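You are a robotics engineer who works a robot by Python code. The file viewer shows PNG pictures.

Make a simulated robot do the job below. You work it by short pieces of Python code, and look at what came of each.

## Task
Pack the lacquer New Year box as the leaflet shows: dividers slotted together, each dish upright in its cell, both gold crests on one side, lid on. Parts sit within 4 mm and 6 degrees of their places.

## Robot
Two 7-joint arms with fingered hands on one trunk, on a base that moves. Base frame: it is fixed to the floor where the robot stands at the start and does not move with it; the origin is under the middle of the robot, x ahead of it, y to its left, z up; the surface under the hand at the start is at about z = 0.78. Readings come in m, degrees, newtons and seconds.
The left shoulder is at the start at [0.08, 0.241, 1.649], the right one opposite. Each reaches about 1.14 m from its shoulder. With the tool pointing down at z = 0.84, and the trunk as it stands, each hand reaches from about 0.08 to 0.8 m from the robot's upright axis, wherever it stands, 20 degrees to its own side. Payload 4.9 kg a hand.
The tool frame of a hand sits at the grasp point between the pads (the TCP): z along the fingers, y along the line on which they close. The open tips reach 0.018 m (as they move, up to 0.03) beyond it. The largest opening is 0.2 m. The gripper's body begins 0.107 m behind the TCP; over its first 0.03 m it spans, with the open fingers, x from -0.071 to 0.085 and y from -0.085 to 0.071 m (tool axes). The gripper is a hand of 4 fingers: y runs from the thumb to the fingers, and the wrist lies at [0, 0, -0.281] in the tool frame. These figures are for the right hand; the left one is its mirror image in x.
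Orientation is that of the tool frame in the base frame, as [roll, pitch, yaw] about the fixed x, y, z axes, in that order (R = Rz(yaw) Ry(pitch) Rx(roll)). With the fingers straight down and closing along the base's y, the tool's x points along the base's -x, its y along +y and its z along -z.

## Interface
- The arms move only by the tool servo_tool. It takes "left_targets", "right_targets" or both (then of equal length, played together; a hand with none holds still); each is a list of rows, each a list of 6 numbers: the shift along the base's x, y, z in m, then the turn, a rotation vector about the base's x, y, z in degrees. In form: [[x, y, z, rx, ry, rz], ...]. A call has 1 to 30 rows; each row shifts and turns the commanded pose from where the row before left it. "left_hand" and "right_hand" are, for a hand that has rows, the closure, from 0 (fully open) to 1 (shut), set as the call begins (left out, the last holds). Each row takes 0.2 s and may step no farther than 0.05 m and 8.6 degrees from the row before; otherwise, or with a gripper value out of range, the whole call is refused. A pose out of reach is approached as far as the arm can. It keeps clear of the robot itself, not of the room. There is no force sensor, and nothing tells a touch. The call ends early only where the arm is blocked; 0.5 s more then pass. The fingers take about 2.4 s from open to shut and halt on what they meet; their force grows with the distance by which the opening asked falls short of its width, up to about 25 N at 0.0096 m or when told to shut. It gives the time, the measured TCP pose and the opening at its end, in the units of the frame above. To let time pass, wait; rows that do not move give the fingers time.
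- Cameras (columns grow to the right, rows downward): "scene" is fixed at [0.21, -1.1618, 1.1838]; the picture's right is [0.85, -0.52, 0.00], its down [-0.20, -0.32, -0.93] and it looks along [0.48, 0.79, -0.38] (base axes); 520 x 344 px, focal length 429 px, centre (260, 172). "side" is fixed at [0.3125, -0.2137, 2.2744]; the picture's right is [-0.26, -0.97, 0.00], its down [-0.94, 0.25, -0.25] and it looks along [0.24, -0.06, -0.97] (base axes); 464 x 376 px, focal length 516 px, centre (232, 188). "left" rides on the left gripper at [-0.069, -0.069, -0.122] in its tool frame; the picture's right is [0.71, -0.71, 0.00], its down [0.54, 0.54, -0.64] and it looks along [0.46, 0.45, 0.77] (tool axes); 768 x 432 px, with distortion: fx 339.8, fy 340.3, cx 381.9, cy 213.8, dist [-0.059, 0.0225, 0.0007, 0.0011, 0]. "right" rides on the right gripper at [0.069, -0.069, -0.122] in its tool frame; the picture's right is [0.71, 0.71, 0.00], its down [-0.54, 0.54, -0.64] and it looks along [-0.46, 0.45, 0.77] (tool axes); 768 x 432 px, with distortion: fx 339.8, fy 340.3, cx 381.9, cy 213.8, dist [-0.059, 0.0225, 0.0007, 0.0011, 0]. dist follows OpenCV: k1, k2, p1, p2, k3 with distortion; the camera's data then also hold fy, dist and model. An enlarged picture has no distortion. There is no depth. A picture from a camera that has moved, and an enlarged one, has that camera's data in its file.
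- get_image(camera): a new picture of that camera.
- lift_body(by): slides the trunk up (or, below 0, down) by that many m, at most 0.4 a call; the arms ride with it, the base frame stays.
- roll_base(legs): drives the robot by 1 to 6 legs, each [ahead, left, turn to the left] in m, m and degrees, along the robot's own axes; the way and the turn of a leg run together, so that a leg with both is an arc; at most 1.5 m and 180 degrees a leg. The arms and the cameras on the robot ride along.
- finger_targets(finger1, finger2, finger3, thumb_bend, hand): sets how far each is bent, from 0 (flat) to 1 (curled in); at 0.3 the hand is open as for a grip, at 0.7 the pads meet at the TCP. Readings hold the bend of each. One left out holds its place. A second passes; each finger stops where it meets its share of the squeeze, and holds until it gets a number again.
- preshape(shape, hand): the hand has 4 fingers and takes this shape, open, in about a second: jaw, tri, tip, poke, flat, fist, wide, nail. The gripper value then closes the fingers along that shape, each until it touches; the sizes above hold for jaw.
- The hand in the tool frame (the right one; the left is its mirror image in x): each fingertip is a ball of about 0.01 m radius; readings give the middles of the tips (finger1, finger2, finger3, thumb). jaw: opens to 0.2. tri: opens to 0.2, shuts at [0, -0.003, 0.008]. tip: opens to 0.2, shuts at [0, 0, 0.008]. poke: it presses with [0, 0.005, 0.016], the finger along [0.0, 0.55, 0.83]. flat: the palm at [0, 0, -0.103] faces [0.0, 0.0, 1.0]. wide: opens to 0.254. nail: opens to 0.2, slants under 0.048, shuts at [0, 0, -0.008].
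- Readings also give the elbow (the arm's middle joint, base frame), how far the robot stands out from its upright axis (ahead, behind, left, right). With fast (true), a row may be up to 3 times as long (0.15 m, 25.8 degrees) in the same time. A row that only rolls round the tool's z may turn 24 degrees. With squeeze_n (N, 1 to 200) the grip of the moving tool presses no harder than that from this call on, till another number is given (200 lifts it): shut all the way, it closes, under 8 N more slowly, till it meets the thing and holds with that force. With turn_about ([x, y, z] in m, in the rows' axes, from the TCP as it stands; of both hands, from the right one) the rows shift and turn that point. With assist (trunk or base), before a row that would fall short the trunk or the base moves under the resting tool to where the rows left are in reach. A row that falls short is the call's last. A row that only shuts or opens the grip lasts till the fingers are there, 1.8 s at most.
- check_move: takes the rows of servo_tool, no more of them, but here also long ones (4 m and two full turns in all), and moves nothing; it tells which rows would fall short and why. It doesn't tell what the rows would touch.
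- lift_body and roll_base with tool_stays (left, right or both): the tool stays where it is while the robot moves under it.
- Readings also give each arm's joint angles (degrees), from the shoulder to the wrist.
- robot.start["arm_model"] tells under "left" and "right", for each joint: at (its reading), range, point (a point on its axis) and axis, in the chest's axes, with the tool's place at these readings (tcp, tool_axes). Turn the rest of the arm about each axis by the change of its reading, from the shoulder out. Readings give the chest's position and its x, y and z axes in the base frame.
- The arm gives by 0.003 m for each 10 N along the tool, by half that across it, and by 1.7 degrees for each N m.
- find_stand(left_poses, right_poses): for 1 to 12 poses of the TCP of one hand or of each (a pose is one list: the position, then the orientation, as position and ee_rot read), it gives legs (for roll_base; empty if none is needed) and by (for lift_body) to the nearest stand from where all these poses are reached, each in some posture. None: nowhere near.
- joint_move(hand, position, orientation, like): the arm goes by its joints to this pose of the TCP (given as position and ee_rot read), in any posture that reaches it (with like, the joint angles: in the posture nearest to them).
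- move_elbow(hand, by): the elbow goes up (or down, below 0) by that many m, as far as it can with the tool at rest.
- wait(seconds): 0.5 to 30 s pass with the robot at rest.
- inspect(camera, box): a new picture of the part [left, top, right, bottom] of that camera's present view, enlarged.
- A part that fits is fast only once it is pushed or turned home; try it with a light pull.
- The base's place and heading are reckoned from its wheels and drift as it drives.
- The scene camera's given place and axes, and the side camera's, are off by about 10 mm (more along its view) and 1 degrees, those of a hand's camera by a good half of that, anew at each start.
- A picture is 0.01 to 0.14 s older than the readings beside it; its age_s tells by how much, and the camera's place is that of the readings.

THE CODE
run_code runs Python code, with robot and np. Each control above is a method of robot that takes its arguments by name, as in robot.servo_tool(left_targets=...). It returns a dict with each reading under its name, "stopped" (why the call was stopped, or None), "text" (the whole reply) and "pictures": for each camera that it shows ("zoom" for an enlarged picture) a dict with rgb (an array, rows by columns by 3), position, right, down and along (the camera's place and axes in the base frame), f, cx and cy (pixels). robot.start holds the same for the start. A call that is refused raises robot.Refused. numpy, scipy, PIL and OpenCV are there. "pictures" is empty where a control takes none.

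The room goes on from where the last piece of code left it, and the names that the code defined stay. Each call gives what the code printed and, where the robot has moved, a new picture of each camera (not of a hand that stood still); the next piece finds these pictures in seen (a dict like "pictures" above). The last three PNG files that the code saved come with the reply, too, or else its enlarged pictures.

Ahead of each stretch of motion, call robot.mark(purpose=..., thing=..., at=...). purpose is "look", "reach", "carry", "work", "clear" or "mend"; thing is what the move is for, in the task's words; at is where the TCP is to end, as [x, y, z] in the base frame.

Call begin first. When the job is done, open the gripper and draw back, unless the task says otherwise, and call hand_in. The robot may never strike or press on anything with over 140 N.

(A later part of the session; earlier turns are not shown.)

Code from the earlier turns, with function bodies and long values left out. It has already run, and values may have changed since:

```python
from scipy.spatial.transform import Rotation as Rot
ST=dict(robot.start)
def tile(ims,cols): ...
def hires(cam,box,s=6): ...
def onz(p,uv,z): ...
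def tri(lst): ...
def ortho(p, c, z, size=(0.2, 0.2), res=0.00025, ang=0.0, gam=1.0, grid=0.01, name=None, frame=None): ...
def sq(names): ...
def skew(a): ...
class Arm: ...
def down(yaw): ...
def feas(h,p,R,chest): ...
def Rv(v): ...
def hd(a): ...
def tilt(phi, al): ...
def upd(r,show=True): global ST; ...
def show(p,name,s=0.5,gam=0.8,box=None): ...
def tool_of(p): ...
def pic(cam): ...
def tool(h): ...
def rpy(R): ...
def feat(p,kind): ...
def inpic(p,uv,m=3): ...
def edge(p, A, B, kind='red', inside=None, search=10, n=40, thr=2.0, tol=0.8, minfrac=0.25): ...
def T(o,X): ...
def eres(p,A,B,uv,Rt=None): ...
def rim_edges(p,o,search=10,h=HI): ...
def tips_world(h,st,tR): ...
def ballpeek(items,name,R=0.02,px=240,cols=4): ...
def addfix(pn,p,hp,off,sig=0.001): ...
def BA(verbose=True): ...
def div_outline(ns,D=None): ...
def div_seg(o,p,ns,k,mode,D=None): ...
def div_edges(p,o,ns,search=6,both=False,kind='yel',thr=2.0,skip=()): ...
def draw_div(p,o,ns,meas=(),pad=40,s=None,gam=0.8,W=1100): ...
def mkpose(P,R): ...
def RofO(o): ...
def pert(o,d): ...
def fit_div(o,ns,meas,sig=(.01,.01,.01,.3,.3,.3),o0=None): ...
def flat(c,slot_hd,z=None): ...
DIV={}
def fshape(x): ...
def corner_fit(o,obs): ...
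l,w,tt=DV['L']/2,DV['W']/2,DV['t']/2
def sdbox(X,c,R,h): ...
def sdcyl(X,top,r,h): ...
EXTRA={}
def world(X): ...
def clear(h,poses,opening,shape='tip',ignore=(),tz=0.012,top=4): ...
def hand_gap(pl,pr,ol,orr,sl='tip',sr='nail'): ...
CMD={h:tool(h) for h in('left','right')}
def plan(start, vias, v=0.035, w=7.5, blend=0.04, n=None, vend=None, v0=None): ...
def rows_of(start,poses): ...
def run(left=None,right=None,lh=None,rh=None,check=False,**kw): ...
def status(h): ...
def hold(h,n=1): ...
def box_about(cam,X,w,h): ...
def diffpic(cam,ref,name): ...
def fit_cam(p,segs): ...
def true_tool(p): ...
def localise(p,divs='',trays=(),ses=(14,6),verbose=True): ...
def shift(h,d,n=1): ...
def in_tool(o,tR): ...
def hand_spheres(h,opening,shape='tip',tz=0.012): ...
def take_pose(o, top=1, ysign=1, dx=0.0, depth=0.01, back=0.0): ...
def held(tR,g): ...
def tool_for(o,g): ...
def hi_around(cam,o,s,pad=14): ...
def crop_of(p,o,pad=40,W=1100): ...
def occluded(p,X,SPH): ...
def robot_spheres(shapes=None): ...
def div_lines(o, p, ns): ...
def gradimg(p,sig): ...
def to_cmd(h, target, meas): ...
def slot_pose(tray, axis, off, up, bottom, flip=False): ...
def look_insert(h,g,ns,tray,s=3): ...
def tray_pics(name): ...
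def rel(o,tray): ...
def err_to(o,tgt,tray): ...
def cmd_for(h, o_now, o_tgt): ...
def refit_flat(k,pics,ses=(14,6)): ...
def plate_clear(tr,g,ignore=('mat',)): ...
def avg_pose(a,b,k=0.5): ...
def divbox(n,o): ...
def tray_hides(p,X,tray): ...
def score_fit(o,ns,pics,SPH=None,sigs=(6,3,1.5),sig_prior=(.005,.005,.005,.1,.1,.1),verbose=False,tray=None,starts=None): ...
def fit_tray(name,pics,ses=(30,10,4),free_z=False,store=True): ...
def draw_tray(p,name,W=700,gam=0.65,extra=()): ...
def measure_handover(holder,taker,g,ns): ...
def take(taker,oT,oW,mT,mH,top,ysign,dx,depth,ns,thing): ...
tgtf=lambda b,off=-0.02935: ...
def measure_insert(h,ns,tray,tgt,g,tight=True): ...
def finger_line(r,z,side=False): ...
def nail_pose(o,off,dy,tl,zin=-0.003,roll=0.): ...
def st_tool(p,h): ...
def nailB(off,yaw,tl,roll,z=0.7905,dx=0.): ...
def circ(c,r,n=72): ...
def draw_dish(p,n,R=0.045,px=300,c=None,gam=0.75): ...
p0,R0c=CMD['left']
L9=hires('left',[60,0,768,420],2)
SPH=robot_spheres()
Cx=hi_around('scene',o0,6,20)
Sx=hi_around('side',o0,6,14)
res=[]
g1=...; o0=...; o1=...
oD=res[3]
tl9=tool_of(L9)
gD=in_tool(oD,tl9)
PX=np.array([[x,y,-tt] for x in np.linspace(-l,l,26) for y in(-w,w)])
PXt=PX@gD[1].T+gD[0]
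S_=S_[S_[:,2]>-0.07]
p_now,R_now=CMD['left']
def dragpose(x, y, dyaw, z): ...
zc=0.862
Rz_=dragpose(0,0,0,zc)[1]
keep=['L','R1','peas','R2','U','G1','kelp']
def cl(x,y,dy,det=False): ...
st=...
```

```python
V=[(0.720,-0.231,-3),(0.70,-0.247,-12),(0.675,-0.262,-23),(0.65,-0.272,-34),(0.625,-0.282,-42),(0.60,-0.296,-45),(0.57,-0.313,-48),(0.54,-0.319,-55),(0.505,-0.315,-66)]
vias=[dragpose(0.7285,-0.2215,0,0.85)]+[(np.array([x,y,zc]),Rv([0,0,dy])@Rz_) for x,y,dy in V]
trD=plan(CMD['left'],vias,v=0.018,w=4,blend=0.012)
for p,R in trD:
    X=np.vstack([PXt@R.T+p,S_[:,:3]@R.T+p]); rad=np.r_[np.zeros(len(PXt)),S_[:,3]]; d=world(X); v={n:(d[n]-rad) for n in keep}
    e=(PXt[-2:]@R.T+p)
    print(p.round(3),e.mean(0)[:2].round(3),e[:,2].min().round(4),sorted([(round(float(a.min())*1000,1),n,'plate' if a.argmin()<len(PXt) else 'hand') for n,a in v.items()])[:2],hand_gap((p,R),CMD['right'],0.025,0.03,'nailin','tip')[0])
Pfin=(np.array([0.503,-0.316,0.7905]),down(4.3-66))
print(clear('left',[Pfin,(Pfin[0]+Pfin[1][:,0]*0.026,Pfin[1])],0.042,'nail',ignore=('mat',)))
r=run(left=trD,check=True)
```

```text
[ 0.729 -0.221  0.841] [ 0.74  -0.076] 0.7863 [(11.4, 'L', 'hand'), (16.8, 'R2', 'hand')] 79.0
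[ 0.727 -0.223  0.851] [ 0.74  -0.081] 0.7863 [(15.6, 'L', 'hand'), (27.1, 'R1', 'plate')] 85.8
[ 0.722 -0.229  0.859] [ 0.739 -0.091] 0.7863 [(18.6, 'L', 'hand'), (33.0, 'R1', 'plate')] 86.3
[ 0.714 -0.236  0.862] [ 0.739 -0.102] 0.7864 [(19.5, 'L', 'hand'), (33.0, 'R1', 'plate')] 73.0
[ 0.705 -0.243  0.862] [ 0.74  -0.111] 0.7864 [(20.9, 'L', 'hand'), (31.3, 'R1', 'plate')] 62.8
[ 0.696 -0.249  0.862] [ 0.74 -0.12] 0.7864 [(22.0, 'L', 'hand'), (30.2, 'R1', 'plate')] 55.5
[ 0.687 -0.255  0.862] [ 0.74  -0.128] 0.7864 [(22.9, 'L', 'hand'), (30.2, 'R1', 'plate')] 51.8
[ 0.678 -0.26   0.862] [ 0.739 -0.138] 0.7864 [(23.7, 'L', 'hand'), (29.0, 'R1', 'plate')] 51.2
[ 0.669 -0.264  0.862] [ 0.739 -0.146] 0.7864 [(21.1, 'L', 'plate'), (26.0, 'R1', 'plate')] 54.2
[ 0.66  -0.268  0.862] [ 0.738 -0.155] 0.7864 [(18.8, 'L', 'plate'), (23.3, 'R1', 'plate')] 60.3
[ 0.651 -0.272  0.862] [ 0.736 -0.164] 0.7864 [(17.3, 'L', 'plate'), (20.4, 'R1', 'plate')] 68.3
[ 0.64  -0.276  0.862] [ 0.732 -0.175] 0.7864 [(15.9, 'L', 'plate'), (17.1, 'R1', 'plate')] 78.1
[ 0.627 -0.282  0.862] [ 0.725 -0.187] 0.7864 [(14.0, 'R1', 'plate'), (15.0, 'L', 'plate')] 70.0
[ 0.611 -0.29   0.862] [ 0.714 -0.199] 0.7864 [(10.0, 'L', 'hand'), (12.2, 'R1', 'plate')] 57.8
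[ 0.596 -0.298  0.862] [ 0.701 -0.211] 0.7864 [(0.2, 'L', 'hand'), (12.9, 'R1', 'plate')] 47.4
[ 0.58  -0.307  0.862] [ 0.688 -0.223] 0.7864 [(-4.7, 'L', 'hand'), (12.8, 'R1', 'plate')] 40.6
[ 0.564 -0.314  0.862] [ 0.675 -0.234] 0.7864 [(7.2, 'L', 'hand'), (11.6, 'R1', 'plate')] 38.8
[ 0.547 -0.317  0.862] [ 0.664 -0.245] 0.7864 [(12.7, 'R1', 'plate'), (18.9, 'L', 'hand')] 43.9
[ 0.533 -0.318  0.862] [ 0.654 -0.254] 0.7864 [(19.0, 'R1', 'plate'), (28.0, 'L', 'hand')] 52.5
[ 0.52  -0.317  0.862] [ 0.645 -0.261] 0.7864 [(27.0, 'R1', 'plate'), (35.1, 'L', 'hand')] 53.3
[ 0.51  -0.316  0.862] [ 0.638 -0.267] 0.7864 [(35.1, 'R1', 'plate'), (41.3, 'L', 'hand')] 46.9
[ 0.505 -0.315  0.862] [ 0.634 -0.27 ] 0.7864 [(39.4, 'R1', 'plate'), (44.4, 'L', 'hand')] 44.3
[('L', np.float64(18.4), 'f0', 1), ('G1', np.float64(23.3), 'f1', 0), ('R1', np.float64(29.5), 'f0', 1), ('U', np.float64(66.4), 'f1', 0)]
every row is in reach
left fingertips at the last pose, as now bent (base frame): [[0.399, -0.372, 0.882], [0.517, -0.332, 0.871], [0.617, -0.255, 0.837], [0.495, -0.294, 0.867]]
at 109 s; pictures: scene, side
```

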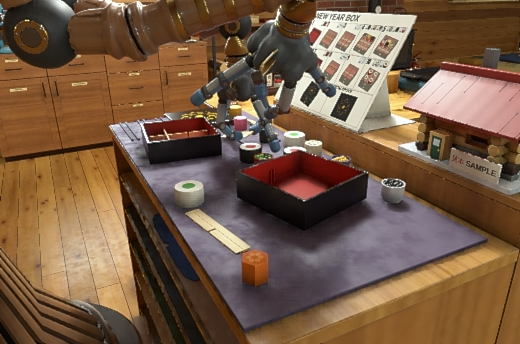

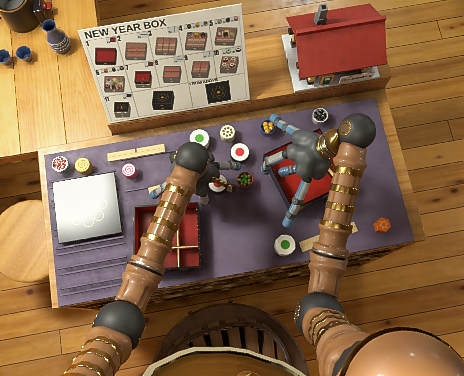

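```python
ax=R_now[:,1].copy(); ax[2]=0; ax/=np.linalg.norm(ax)
zc=0.864; Rz_=dragpose(0,0,0,zc)[1]
ang=np.degrees(Rot.from_matrix(Rz_@R_now.T).as_rotvec())@ax; Rh_=Rv(ax*np.sign(ang)*4.5)@R_now; print(ang)
V=[(0.720,-0.231,-3),(0.70,-0.247,-12),(0.675,-0.262,-23),(0.65,-0.273,-34),(0.625,-0.285,-42),(0.60,-0.300,-46),(0.57,-0.317,-49),(0.54,-0.322,-55),(0.505,-0.315,-66)]
viasP=[dragpose(0.7285,-0.2215,0,0.85)]+[(np.array([x,y,zc]),Rv([0,0,dy])@Rz_) for x,y,dy in V]
viasH=[(np.array([0.7285,-0.2215,0.85]),Rv(ax*np.sign(ang)*2.5)@R_now)]+[(np.array([x,y,zc]),Rv([0,0,dy])@Rh_) for x,y,dy in V]
trD=plan(CMD['left'],viasH,v=0.018,w=4,blend=0.012)
for p,R in trD:
    dy=np.degrees(np.arctan2(R[1,1],R[0,1]))-4.47; Rp=dragpose(p[0],p[1],dy,p[2])[1]
    X=np.vstack([PXt@Rp.T+p,S_[:,:3]@R.T+p]); rad=np.r_[np.zeros(len(PXt)),S_[:,3]]; d=world(X); v={n:(d[n]-rad) for n in keep}
    e=(PXt[-2:]@Rp.T+p)
    print(p.round(3),e.mean(0)[:2].round(3),sorted([(round(float(a.min())*1000,1),n,'plate' if a.argmin()<len(PXt) else 'hand') for n,a in v.items()])[:2],hand_gap((p,R),CMD['right'],0.025,0.03,'nailin','tip')[0])
```

```text
-11.804282665252678
[ 0.729 -0.221  0.846] [ 0.739 -0.078] [(13.7, 'L', 'hand'), (19.4, 'R2', 'hand')] 77.0
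[ 0.722 -0.228  0.86 ] [ 0.738 -0.092] [(19.1, 'L', 'hand'), (32.8, 'peas', 'hand')] 79.4
[ 0.713 -0.236  0.864] [ 0.738 -0.103] [(20.8, 'L', 'hand'), (34.5, 'R1', 'plate')] 71.1
[ 0.705 -0.243  0.864] [ 0.739 -0.112] [(22.3, 'L', 'hand'), (32.6, 'R1', 'plate')] 61.1
[ 0.696 -0.25   0.864] [ 0.739 -0.121] [(23.6, 'L', 'hand'), (31.7, 'R1', 'plate')] 54.2
[ 0.687 -0.255  0.864] [ 0.738 -0.129] [(24.7, 'L', 'hand'), (31.4, 'R1', 'plate')] 51.0
[ 0.678 -0.26   0.864] [ 0.738 -0.138] [(23.7, 'L', 'plate'), (30.1, 'R1', 'plate')] 51.1
[ 0.669 -0.265  0.864] [ 0.737 -0.147] [(21.0, 'L', 'plate'), (26.9, 'R1', 'plate')] 55.0
[ 0.66  -0.268  0.864] [ 0.736 -0.156] [(18.8, 'L', 'plate'), (23.9, 'R1', 'plate')] 61.0
[ 0.651 -0.273  0.864] [ 0.735 -0.165] [(17.6, 'L', 'plate'), (20.7, 'R1', 'plate')] 68.7
[ 0.64  -0.278  0.864] [ 0.73  -0.177] [(16.8, 'L', 'plate'), (16.8, 'R1', 'plate')] 77.4
[ 0.627 -0.284  0.864] [ 0.724 -0.189] [(12.4, 'R1', 'plate'), (16.9, 'L', 'plate')] 67.5
[ 0.612 -0.293  0.864] [ 0.714 -0.203] [(9.5, 'R1', 'plate'), (15.8, 'L', 'hand')] 55.8
[ 0.597 -0.302  0.864] [ 0.702 -0.216] [(7.6, 'L', 'hand'), (8.7, 'R1', 'plate')] 46.7
[ 0.581 -0.311  0.864] [ 0.689 -0.228] [(2.4, 'L', 'hand'), (8.4, 'R1', 'plate')] 39.3
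[ 0.565 -0.317  0.864] [ 0.676 -0.239] [(7.5, 'R1', 'plate'), (10.9, 'L', 'hand')] 36.2
[ 0.548 -0.321  0.864] [ 0.663 -0.249] [(11.5, 'R1', 'plate'), (21.5, 'L', 'hand')] 38.6
[ 0.533 -0.321  0.864] [ 0.652 -0.256] [(19.8, 'R1', 'plate'), (29.8, 'L', 'hand')] 44.6
[ 0.52  -0.318  0.864] [ 0.644 -0.262] [(28.1, 'R1', 'plate'), (35.8, 'L', 'hand')] 39.5
[ 0.51  -0.316  0.864] [ 0.637 -0.267] [(36.3, 'R1', 'plate'), (41.1, 'L', 'hand')] 35.5
[ 0.505 -0.315  0.864] [ 0.633 -0.27 ] [(40.4, 'R1', 'plate'), (43.7, 'L', 'hand')] 34.3
at 109 s; pictures: none, as the robot has not moved
```

```python
Rh_=Rv(ax*np.sign(ang)*3)@R_now
viasH=[(np.array([0.7285,-0.2215,0.85]),Rv(ax*np.sign(ang)*2)@R_now)]+[(np.array([x,y,zc]),Rv([0,0,dy])@Rh_) for x,y,dy in V]
trD=plan(CMD['left'],viasH,v=0.018,w=4,blend=0.012)
robot.mark(purpose='mend',thing='fourth divider',at=[0.492,-0.32,0.791])
run(left=trD)
L9=hires('left',[60,0,768,420],2); SPH=robot_spheres()
oe=held(dragpose(0.505,-0.315,-66,zc),gD)
Cx=hi_around('scene',oe,6,25); Sx=hi_around('side',oe,6,20)
draw_div(L9,oe,2,[],pad=150,W=800).save('z1.png')
tile([draw_div(p,oe,2,[],pad=100,W=700) for p in(Sx,Cx)],2).save('z2.png')
```

```text
left t=113.3 [ 0.5042 -0.3163  0.8631] err mm [-0.8 -1.3 -0.9] deg [-0.14 -0.   -0.16] open 0.023 q [-24.7, 6.7, -28.3, 91.9, 6.8, -92.9, -8.0] chest z 1.5686
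   tips [[-0.1217, 0.0004, 0.0035], [-0.0015, 0.0214, -0.0061], [0.1294, -0.0003, 0.0003], [-0.0001, -0.0217, -0.008]] [0.22, 0.71, 0.16, 0.6]
at 113 s; pictures: scene, left, side, z1.png, z2.png
```

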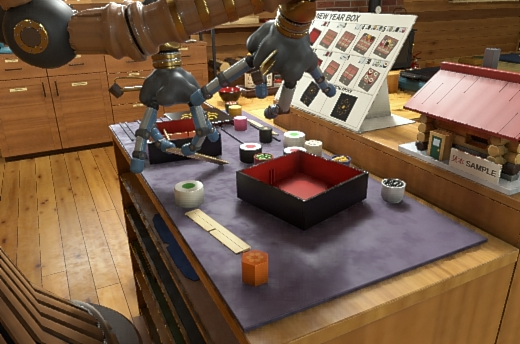

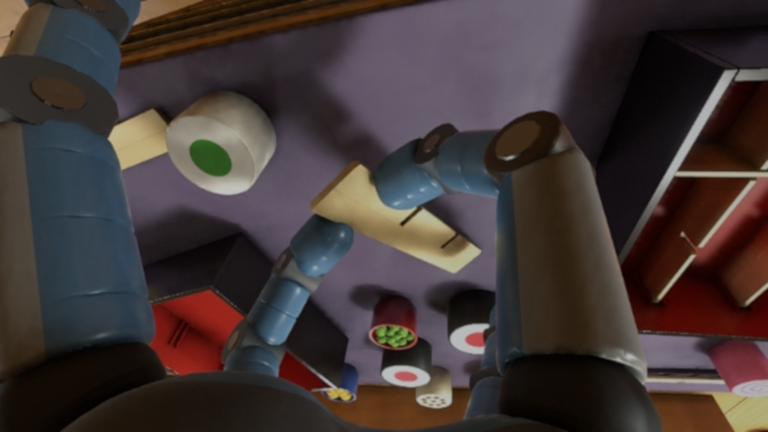

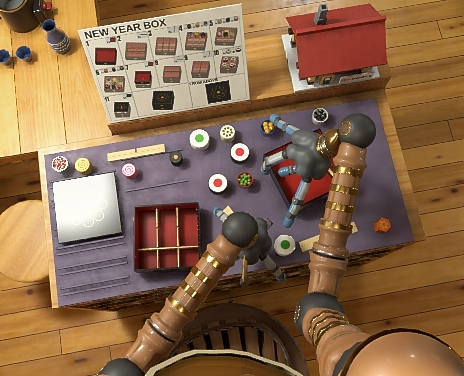

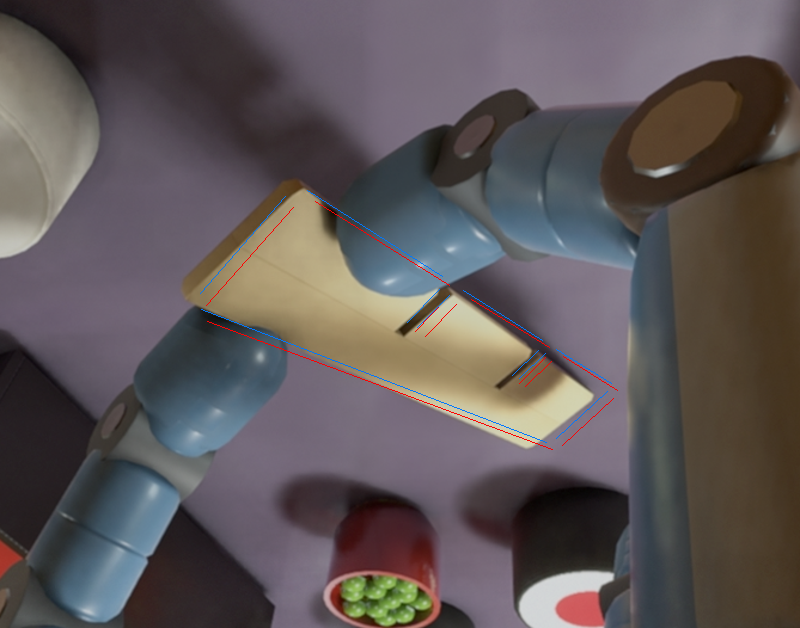

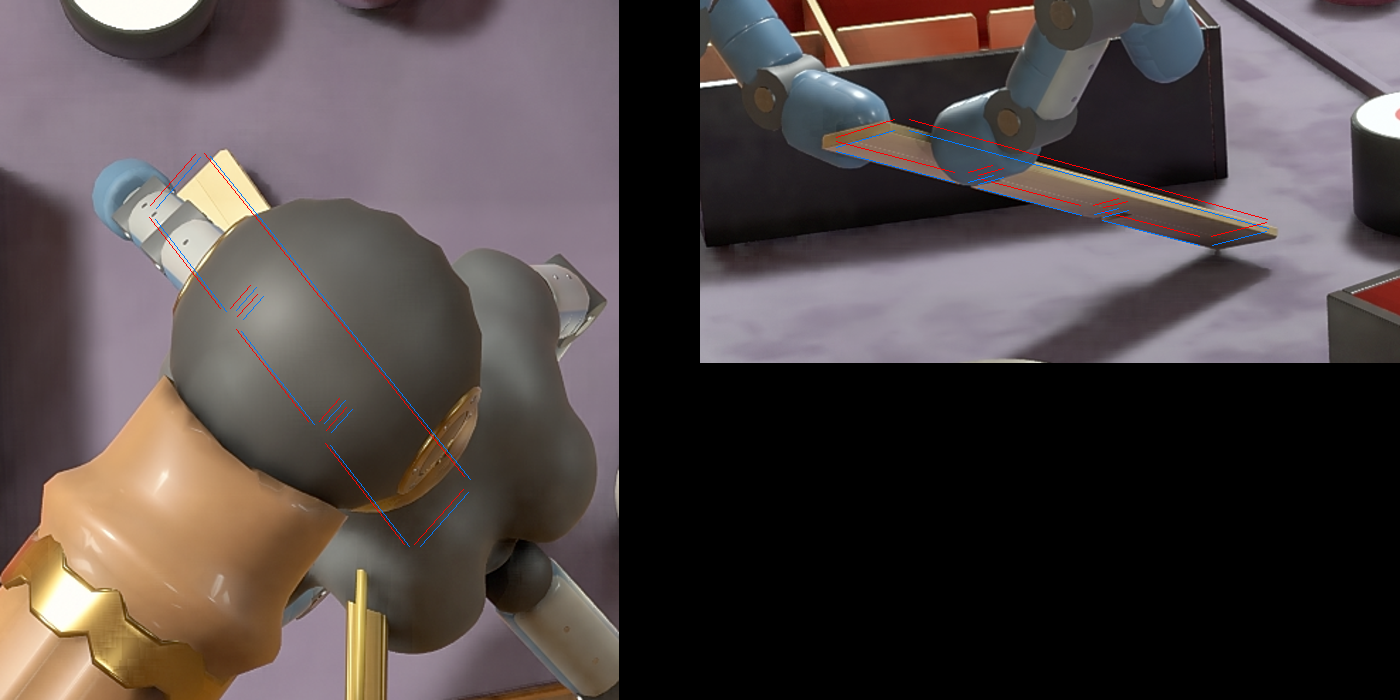

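```python
Rl=tilt(-61.5,3)@down(-61.5)
run(left=plan(CMD['left'],[(np.array([0.490,-0.321,0.8005]),Rl)],v=0.018,w=3,vend=0.002))
run(left=hold('left'),lh=0.79)
L9=hires('left',[60,0,768,420],2); SPH=robot_spheres()
of=flat((0.490+0.067*np.cos(np.radians(22)),-0.321+0.067*np.sin(np.radians(22))),22+90)
Cx=hi_around('scene',of,6,25); Sx=hi_around('side',of,6,20)
for p in(Sx,Cx): p['blur']=0.6
of=score_fit(of,2,[L9,Cx,Sx],SPH,(14,8,4,2),(.006,.006,.0002,.002,.002,.1),starts=[np.zeros(6),np.r_[0,0,0,0,0,.06],np.r_[0,0,0,0,0,-.06]],verbose=True); print(of,in_tool(of,tool_of(L9)))
draw_div(L9,of,2,[],pad=150,W=800).save('z1.png')
tile([draw_div(p,of,2,[],pad=100,W=700) for p in(Sx,Cx)],2).save('z2.png')
St,Ct=tray_pics('L'); fit_tray('L',[St,Ct],store=False)
```

```text
left t=114.7 [ 0.4889 -0.3217  0.801 ] err mm [-1.1 -0.7  0.5] deg [ 0.03  0.05 -0.28] open 0.0231 q [-27.4, 7.6, -30.3, 82.5, 3.9, -85.9, -4.4] chest z 1.5686
   tips [[-0.1217, 0.0004, 0.0035], [-0.0015, 0.0214, -0.0061], [0.1306, -0.0005, -0.0009], [0.0001, -0.0211, -0.0086]] [0.22, 0.71, 0.15, 0.6]
left t=116.1 [ 0.488  -0.3218  0.8014] err mm [-2.  -0.8  0.9] deg [ 0.03  0.03 -0.09] open 0.0422 q [-27.4, 7.6, -30.3, 82.4, 3.9, -85.9, -4.3] chest z 1.5686
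   tips [[-0.145, -0.0005, -0.0122], [-0.0002, 0.0315, -0.0076], [0.1457, 0.0, -0.0131], [-0.0005, -0.0304, -0.0084]] [0.0, 0.67, 0.0, 0.57]
-202.5 [-3.2  3.8  0.5] [0.  0.1 4.4]
-202.5 [-3.2  3.8  0.5] [0.  0.1 4.4]
-202.5 [-3.1  3.8  0.5] [0.  0.1 4.4]
[ 0.5478 -0.2936  0.79    0.      0.0013  0.46  ] (array([0.066 , 0.003 , 0.0116]), array([[ 0.9994,  0.0359,  0.001 ],
       [ 0.0358, -0.998 ,  0.0519],
       [ 0.0029, -0.0518, -0.9987]]))
tray L [ 0.5902 -0.0964  0.8458] moved mm [-1.08  0.38  0.01] deg -0.09 [('si+x', 0.5), ('si-y', 0.2), ('si-x', 0.4), ('si+y', 0.3), ('sc+x', 0.2), ('sc-y', 0.2)]
at 116 s; pictures: scene, left, side, z1.png, z2.png
```

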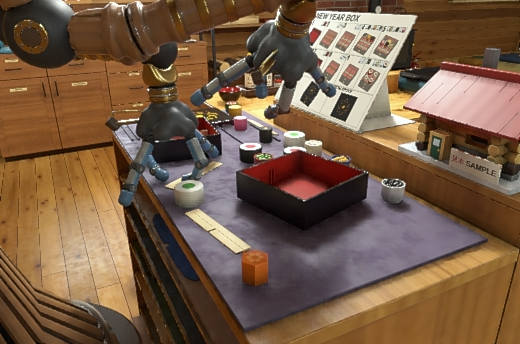

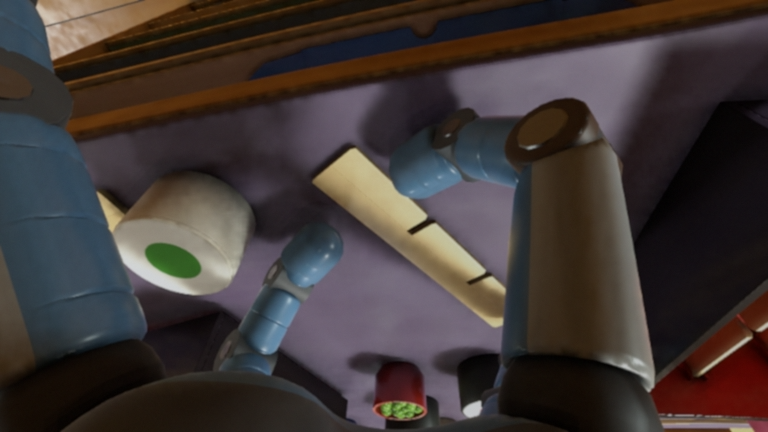

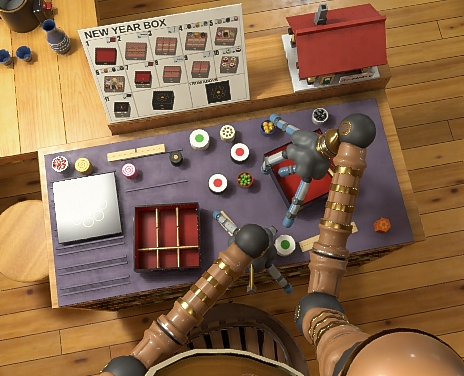

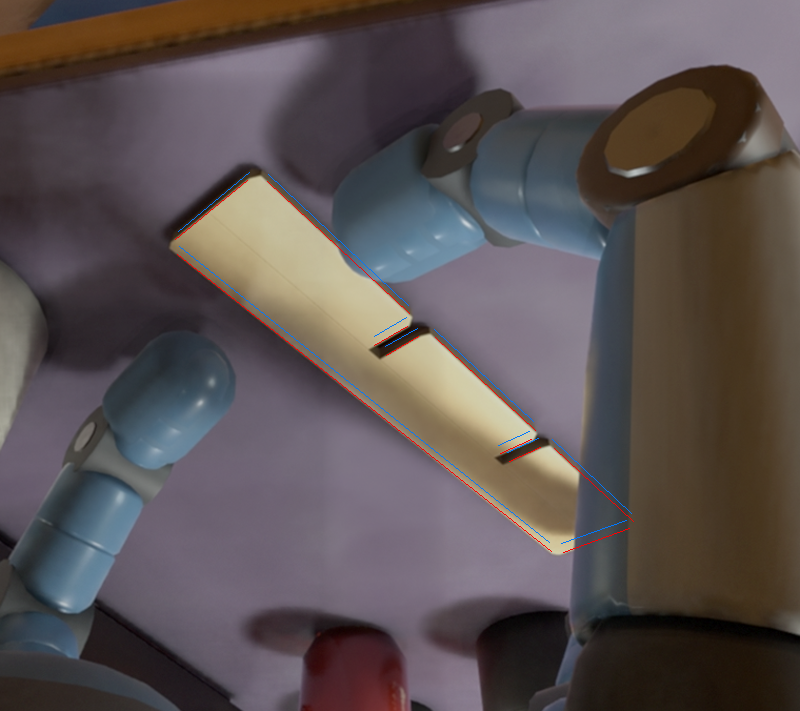

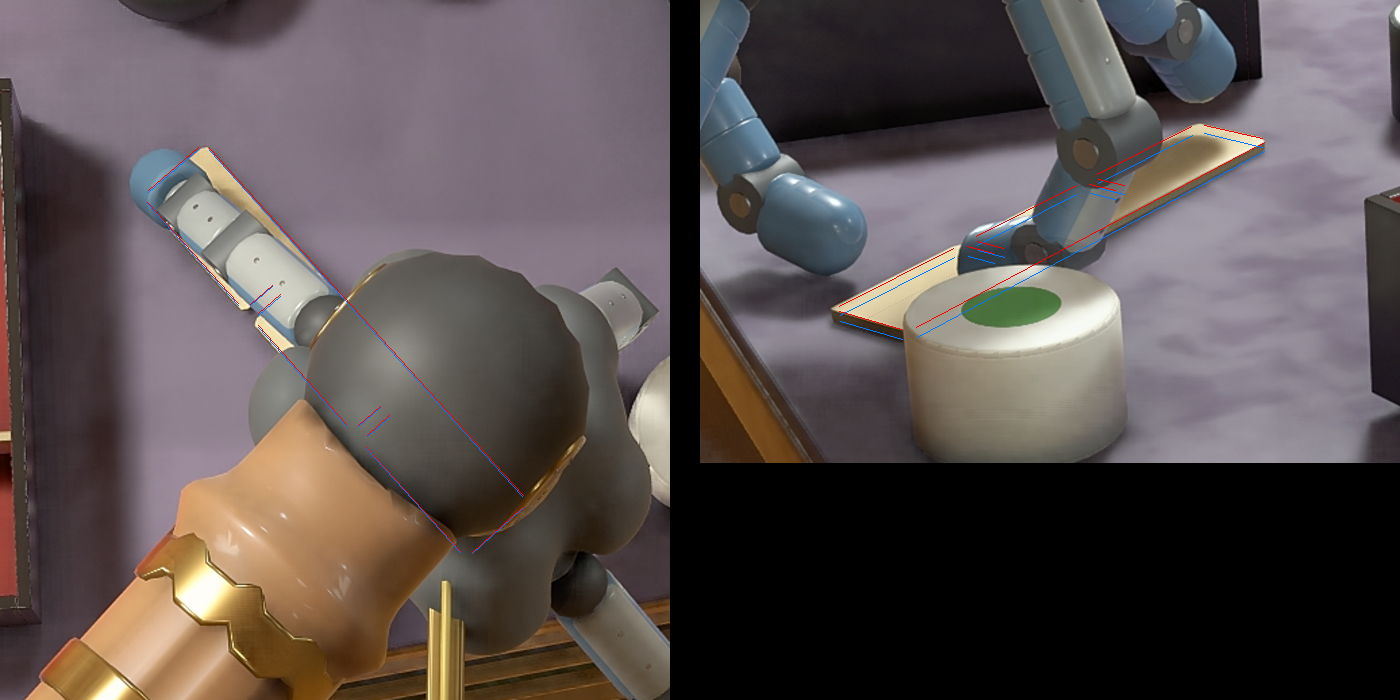

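```python
fit_tray('L',[St,Ct]); DIV['d']=of
divbox('in1',slot_pose('L','x',0.02935,True,-0.053)); divbox('in2',slot_pose('L','x',-0.02935,True,-0.053)); divbox('in3',slot_pose('L','y',-0.02935,False,-0.053))
tl=localise(L9,divs='d',trays=['L'],ses=(10,5)); print((tl[0]-CMD['left'][0])*1000)
Rf_=RofO(of); yw=np.degrees(of[5])-90; Pp=(np.r_[(of[:3]-Rf_[:,0]*0.041)[:2],0.7878],down(yw))
print(Pp[0],clear('left',[Pp],0.042,'nail',ignore=('mat',)))
tg=to_cmd('left',Pp,tl)
run(left=plan(CMD['left'],[(tg[0]+[0,0,0.010],tg[1]),tg],v=0.012,w=3,blend=0.006,vend=0.002))
L9=hires('left',[60,0,768,420],2); tl=localise(L9,divs='d',trays=['L'],ses=(10,5)); g_=in_tool(of,tl); print(g_,tl[0])
draw_div(L9,of,2,[],pad=150,W=800).save('z1.png')
if abs(g_[0][1])<0.003:
    run(left=hold('left'),lh=1.0,squeeze_n=5)
    p0,R0c=CMD['left']; run(left=[(p0+[0,0,z],R0c) for z in(0.008,0.016,0.024)])
    L9=hires('left',[60,0,768,420],2); SPH=robot_spheres()
    g1=(np.array([0.041,0.0,0.004]),Rv([0,-5,0])@np.diag([1.,-1,-1])); o0=held(tool_of(L9),g1); Cx=hi_around('scene',o0,6,25); Cx['blur']=0.6
    o1=score_fit(o0,2,[L9,Cx],SPH,(10,5,2),(.003,.003,.003,.08,.08,.06),starts=[np.zeros(6),np.r_[0,0,-.003,0,.06,0],np.r_[0,0,.003,0,-.06,0]],verbose=True); gD=in_tool(o1,tool_of(L9)); print(gD)
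    tile([draw_div(p,o1,2,[],pad=100,W=700) for p in(L9,Cx)],2).save('z2.png')
```

```text
tray L [ 0.5902 -0.0964  0.8458] moved mm [-1.08  0.38  0.01] deg -0.09 [('si+x', 0.5), ('si-y', 0.2), ('si-x', 0.4), ('si+y', 0.3), ('sc+x', 0.2), ('sc-y', 0.2)]
dl [ 0.5 -0.6 -0. ] [0.14 0.16 0.13] n 10 res 0.3 0.7
[-1.7121 -0.9426  0.5184]
[ 0.5111 -0.3118  0.7878] [('G1', np.float64(29.6), 'f1', 0), ('L', np.float64(33.2), 'f0', 0), ('R1', np.float64(34.4), 'f0', 0), ('U', np.float64(67.6), 'f1', 0)]
left t=117.2 [ 0.5124 -0.3108  0.7918] err mm [-0.4  0.1  4.5] deg [0.16 0.16 0.21] open 0.0427 q [-27.0, 10.9, -29.9, 77.2, 5.3, -86.5, -7.4] chest z 1.5687
   tips [[-0.146, -0.0004, -0.0131], [-0.0003, 0.0318, -0.0087], [0.1457, 0.0, -0.0131], [-0.0001, -0.0293, -0.0087]] [0.0, 0.67, 0.0, 0.57]
dl [ 0.4 -1.8 -1.2] [0.13 0.2  0.24] n 11 res 0.3 1.2
(array([ 0.0398, -0.0004,  0.0001]), array([[ 1.    ,  0.0071, -0.0007],
       [ 0.0071, -1.    , -0.0027],
       [-0.0008,  0.0027, -1.    ]])) [ 0.5125 -0.3119  0.7902]
left t=117.9 [ 0.5125 -0.3108  0.7918] err mm [-0.3  0.   4.6] deg [0.12 0.11 0.22] open 0.0291 q [-26.9, 10.9, -29.9, 77.2, 5.3, -86.4, -7.4] chest z 1.5686
   tips [[-0.146, -0.0004, -0.0131], [0.0001, 0.0246, -0.008], [0.1457, 0.0, -0.0131], [-0.0006, -0.023, -0.0083]] [0.0, 0.71, 0.0, 0.59]
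left t=119.0 [ 0.5118 -0.3101  0.8116] err mm [-1.   0.8  0.3] deg [0.13 0.21 0.24] open 0.0239 q [-26.5, 10.3, -29.7, 80.9, 5.0, -89.7, -7.6] chest z 1.5686
   tips [[-0.1274, 0.0, -0.0002], [0.0006, 0.0219, -0.0078], [0.1287, 0.0004, -0.0012], [0.0006, -0.0215, -0.0075]] [0.17, 0.71, 0.17, 0.6]
-188.2 [-1.6  0.2 -0.3] [ 0.3 -1.3  0.4]
-188.2 [-1.6  0.2 -0.3] [ 0.3 -1.3  0.4]
-154.3 [-1.6  1.6  1.7] [ 0.4 -3.   1.6]
(array([ 0.0394, -0.0002,  0.0041]), array([[ 0.9979, -0.0059,  0.0652],
       [-0.0063, -1.    ,  0.0053],
       [ 0.0652, -0.0057, -0.9979]]))
at 119 s; pictures: scene, left, side, z1.png, z2.png
```

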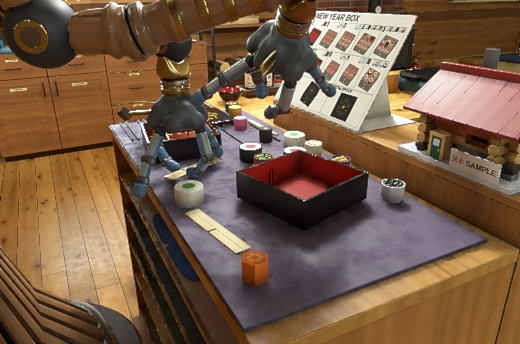

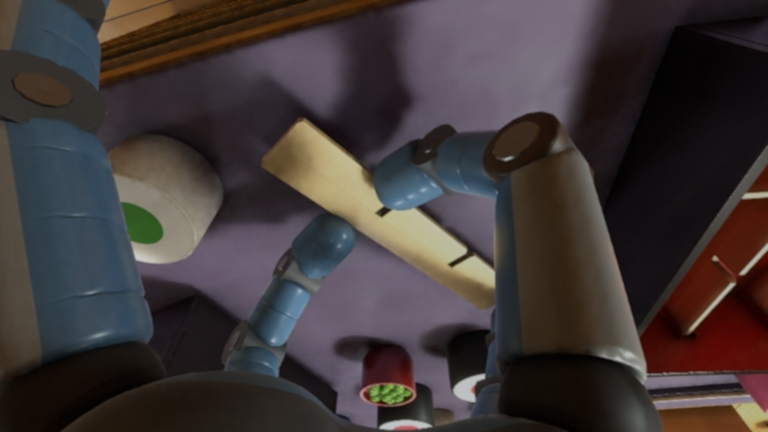

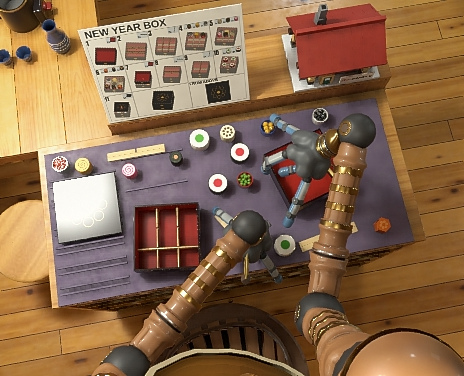

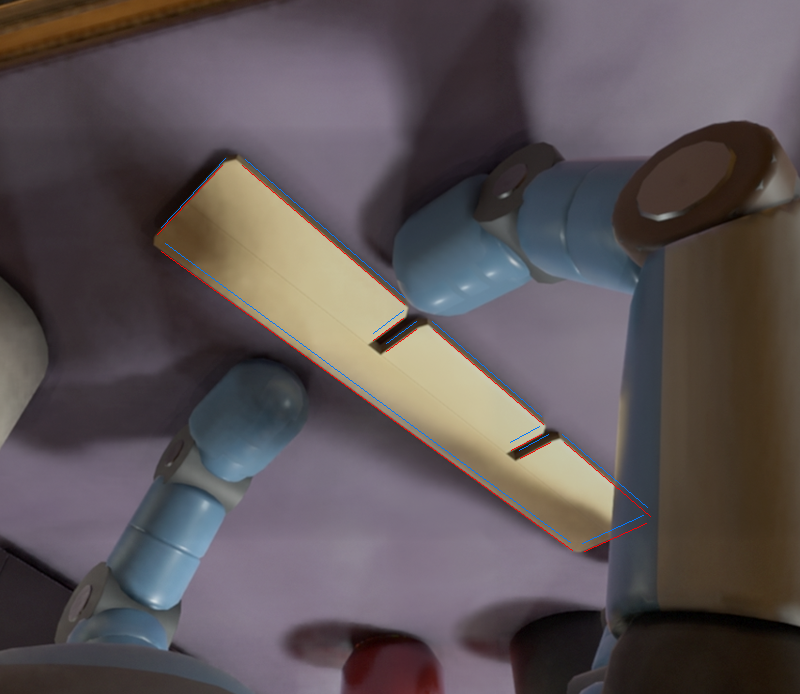

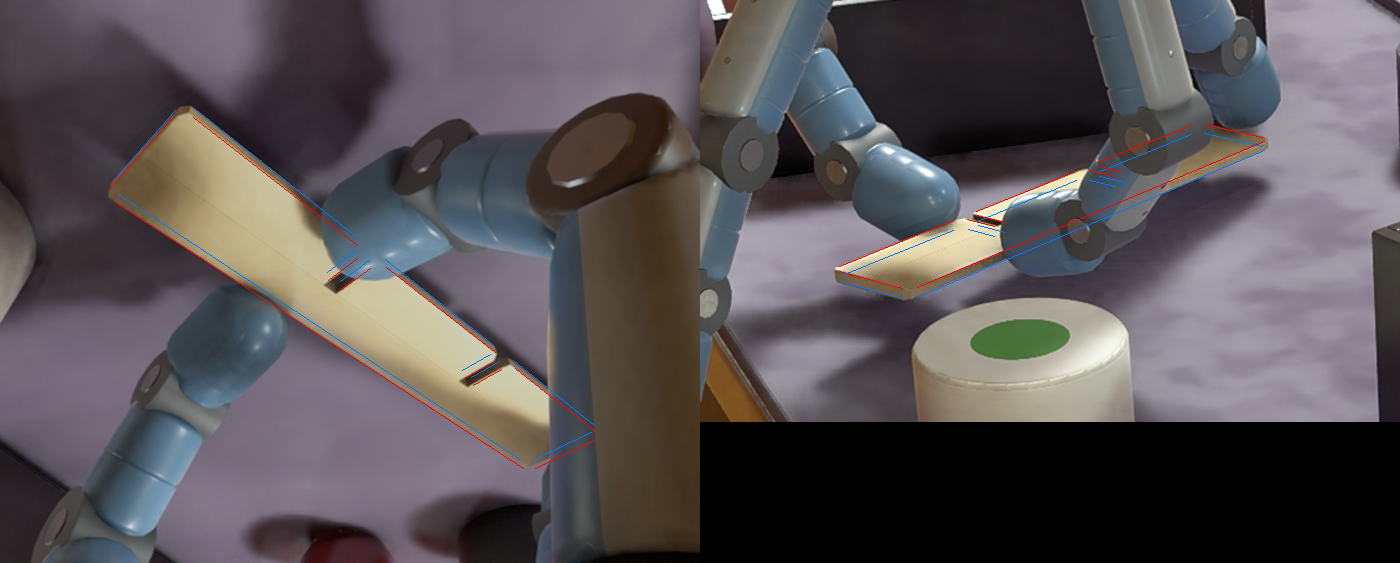

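```python
PH=(np.array([0.58,-0.27,0.925]),tilt(-97,55)@down(-97)); oh=held(PH,gD)
PT=take_pose(oh,-1,-1,0.003,0.009); PB=take_pose(oh,-1,-1,0.003,0.009,0.055)
chest=np.array(ST['chest position']); print(feas('right',*PT,chest)[:2],feas('right',*PB,chest)[:2],hand_gap(PH,PT,0.024,0.03,'nailin','tip'))
p0,R0c=CMD['left']
mid=Rot.from_rotvec(Rot.from_matrix(PH[1]@R0c.T).as_rotvec()*0.2).as_matrix()@R0c
trL=plan(CMD['left'],[(p0+[0.01,0.005,0.06],mid),PH],v=0.03,w=7,blend=0.03)
trR=plan(CMD['right'],[PB],v=0.03); trR=[CMD['right']]*(len(trL)-len(trR)+1)+trR; trL=trL+[trL[-1]]
print(len(trL),clear('left',trL,0.024,'nailin',ignore=('mat',)),plate_clear(trL,gD),clear('right',trR,0.03,'tip'))
print([float(hand_gap(a,b,0.024,0.03,'nailin','tip')[0]) for a,b in zip(trL,trR)])
r=run(left=trL,right=trR,check=True)
```

```text
(np.float64(14.123704454789296), array([   5.563 ,   -3.5159,    3.3978,  104.932 ,   36.2926, -100.8763,  -81.0197])) (np.float64(6.695733053223403), array([   7.7098,   -2.2791,    5.5073,  109.9039,   37.4834, -108.3043,  -80.5846])) (np.float64(10.9), 'f2', 'f0')
13 [('L', np.float64(36.3), 'f3', 11), ('R1', np.float64(36.9), 'f0', 1), ('G1', np.float64(41.9), 'f1', 0), ('in3', np.float64(66.3), 'f3', 7)] (np.float64(0.0406), 'R1', 1) [('U', np.float64(87.6), 'f3', 0), ('peas', np.float64(125.2), 'f3', 8), ('house', np.float64(139.1), 'f2', 0), ('R1', np.float64(142.7), 'f3', 12)]
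[40.2, 39.8, 51.4, 56.4, 61.5, 69.4, 73.9, 73.9, 68.6, 48.2, 33.2, 24.1, 20.4]
every row is in reach
left fingertips at the last pose, as now bent (base frame): [[0.453, -0.254, 0.925], [0.579, -0.276, 0.947], [0.708, -0.285, 0.925], [0.582, -0.251, 0.912]]
right fingertips at the last pose, as now bent (base frame): [[0.473, -0.302, 0.997], [0.622, -0.295, 0.987], [0.757, -0.349, 0.982], [0.614, -0.334, 0.96]]
at 119 s; pictures: scene, side
```

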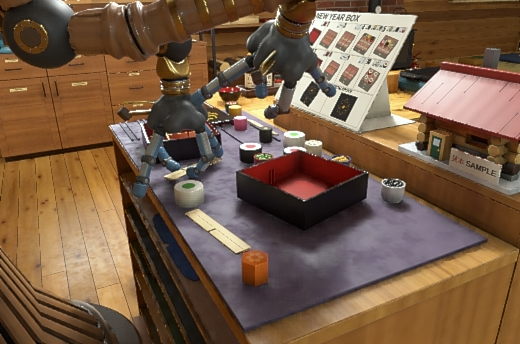

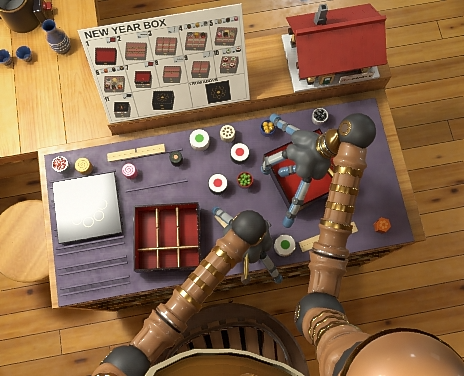

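```python
print([hand_gap(PH,take_pose(oh,-1,-1,0.003,0.009,b),0.024,0.03,'nailin','tip') for b in(0.055,0.04,0.03,0.02,0.01,0)])
robot.mark(purpose='carry',thing='fourth divider',at=PH[0].tolist())
run(left=trL,right=trR)
oH,oW,oT,mH,mT=measure_handover('left','right',gD,2)
```

```text
[(np.float64(20.4), 'f1', 'f1'), (np.float64(19.2), 'f1', 'f1'), (np.float64(18.5), 'f1', 'f1'), (np.float64(17.8), 'f1', 'f1'), (np.float64(17.6), 'f1', 'f1'), (np.float64(10.9), 'f2', 'f0')]
left t=122.4 [ 0.58   -0.2692  0.9253] err mm [-0.   0.8  0.3] deg [ 0.12  0.28 -0.09] open 0.0232 q [-6.5, -0.8, -11.8, 91.9, 54.1, -81.6, -82.6] chest z 1.5685
   tips [[-0.1211, -0.0006, 0.003], [0.0, 0.0204, -0.0082], [0.1219, 0.0005, 0.004], [0.0006, -0.0215, -0.0075]] [0.22, 0.71, 0.22, 0.6]
right t=122.4 [ 0.6165 -0.3182  0.9802] err mm [-0.7  0.   1.6] deg [ 0.11  0.14 -0.13] open 0.0293 q [-7.8, -2.5, 20.5, 110.7, 38.3, -108.3, -79.5] chest z 1.5685
   tips [[0.1465, 0.0001, -0.0133], [-0.0005, 0.0241, 0.0077], [-0.1429, 0.0002, -0.0103], [-0.0001, -0.0234, 0.008]] [0.0, 0.64, 0.0, 0.64]
prior [ 0.6187 -0.2773  0.9225] [-1.15 -3.33  0.07]
holder [ 0.6182 -0.2794  0.9207] [0. 0. 0.]
fixed [ 0.6165 -0.2778  0.9209] [-0.79  0.13 -0.29]
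taker [ 0.6163 -0.2777  0.9197] [-0.31 -0.07  0.2 ]
(array([ 0.0392, -0.0005,  0.0069]), array([[ 0.9924, -0.0028,  0.1231],
       [-0.0059, -0.9997,  0.0251],
       [ 0.123 , -0.0256, -0.9921]]))
at 122 s; pictures: scene, right, left, side, z1.png, z2.png
```

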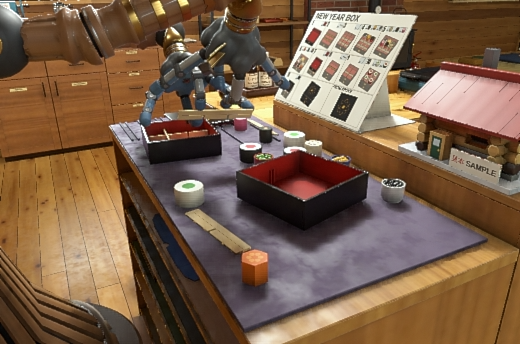

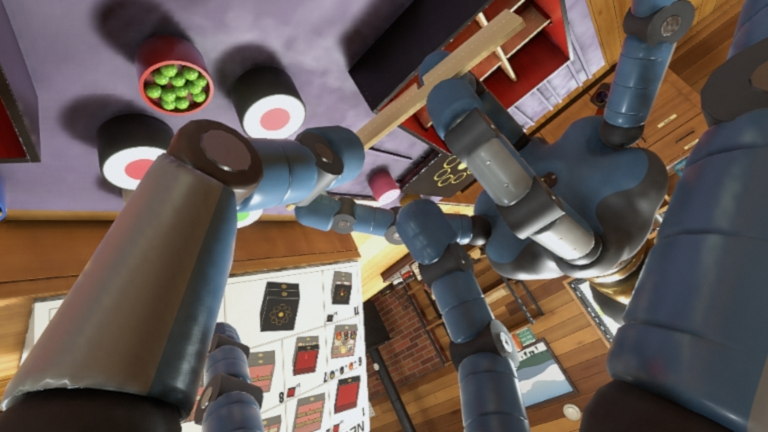

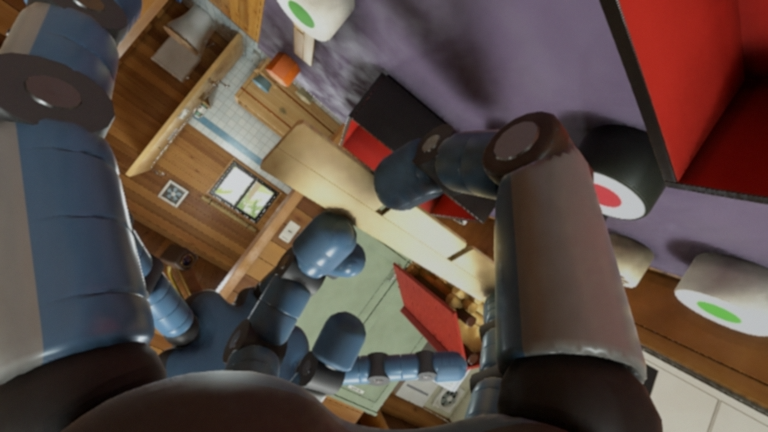

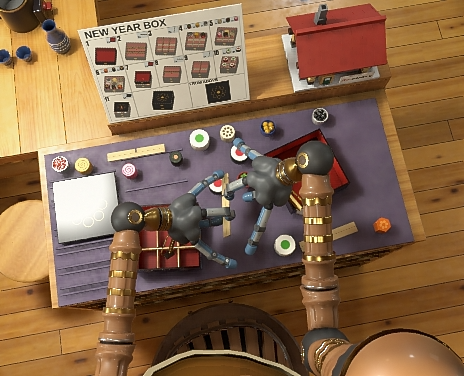

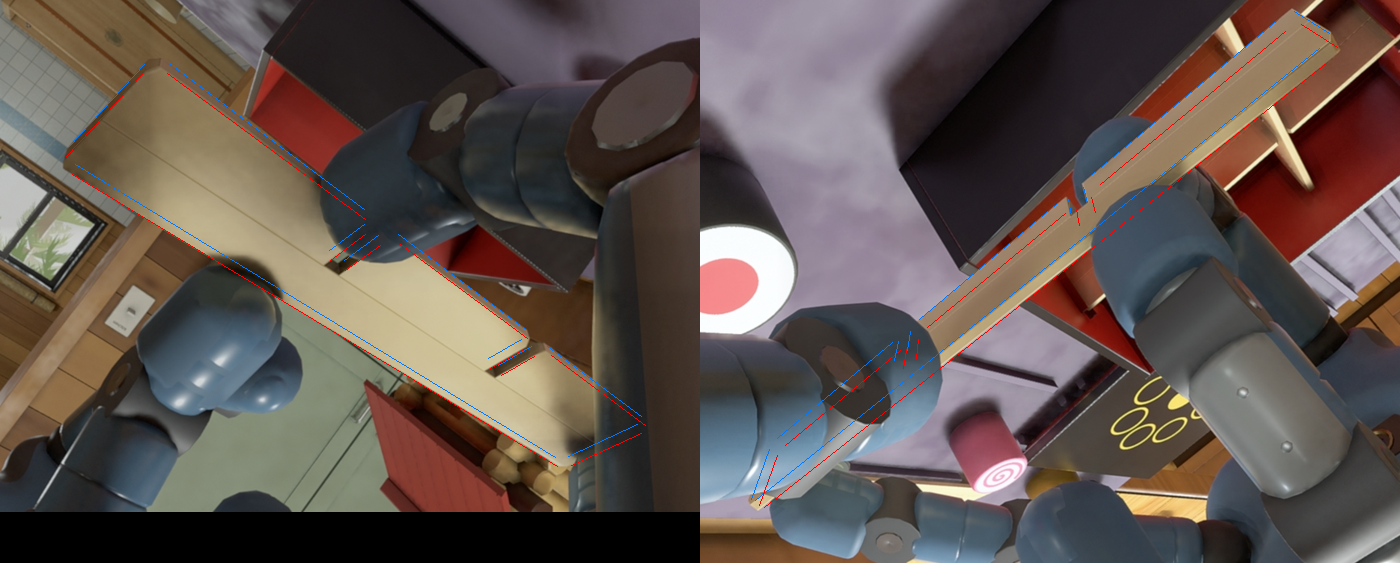

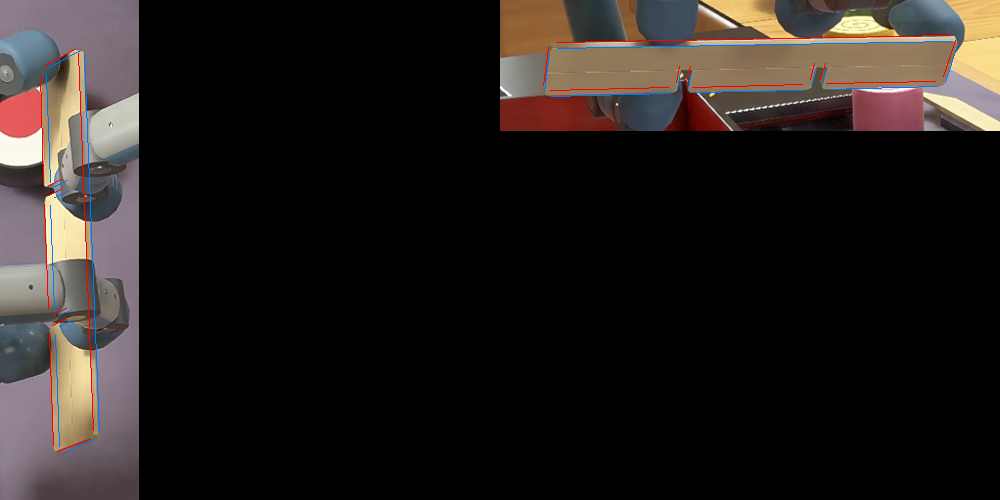

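```python
g,o3=take('right',oT,oW,mT,mH,-1,-1,0.003,0.009,2,'fourth divider')
```

```text
right t=123.7 [ 0.6196 -0.2883  0.9309] err mm [ 0.5 -1.7  1.6] deg [-0.11  0.24  0.01] open 0.0293 q [-9.6, -4.1, 17.9, 105.1, 37.7, -100.1, -76.9] chest z 1.5685
   tips [[0.1465, 0.0001, -0.0133], [-0.0005, 0.0241, 0.0077], [-0.1429, 0.0002, -0.0103], [-0.0001, -0.0234, 0.008]] [0.0, 0.64, 0.0, 0.64]
(array([0.0026, 0.0004, 0.012 ]), array([[-1.    , -0.0072, -0.0006],
       [-0.0007,  0.0131,  0.9999],
       [-0.0072,  0.9999, -0.0131]]))
right t=125.2 [ 0.6196 -0.2882  0.9312] err mm [ 0.5 -1.6  1.9] deg [-0.11  0.18 -0.  ] open 0.0 q [-9.6, -4.1, 17.9, 105.2, 37.7, -100.1, -76.9] chest z 1.5685
   tips [[0.1408, 0.0003, -0.0094], [0.0001, 0.0102, 0.0087], [-0.1409, 0.0, -0.0093], [0.0009, -0.0085, 0.0078]] [0.0, 0.7, 0.0, 0.7]
(array([0.0025, 0.0003, 0.0124]), array([[-1.    , -0.0054,  0.001 ],
       [ 0.001 ,  0.0108,  0.9999],
       [-0.0054,  0.9999, -0.0108]]))
at 125 s; pictures: scene, right, side, z1.png
```

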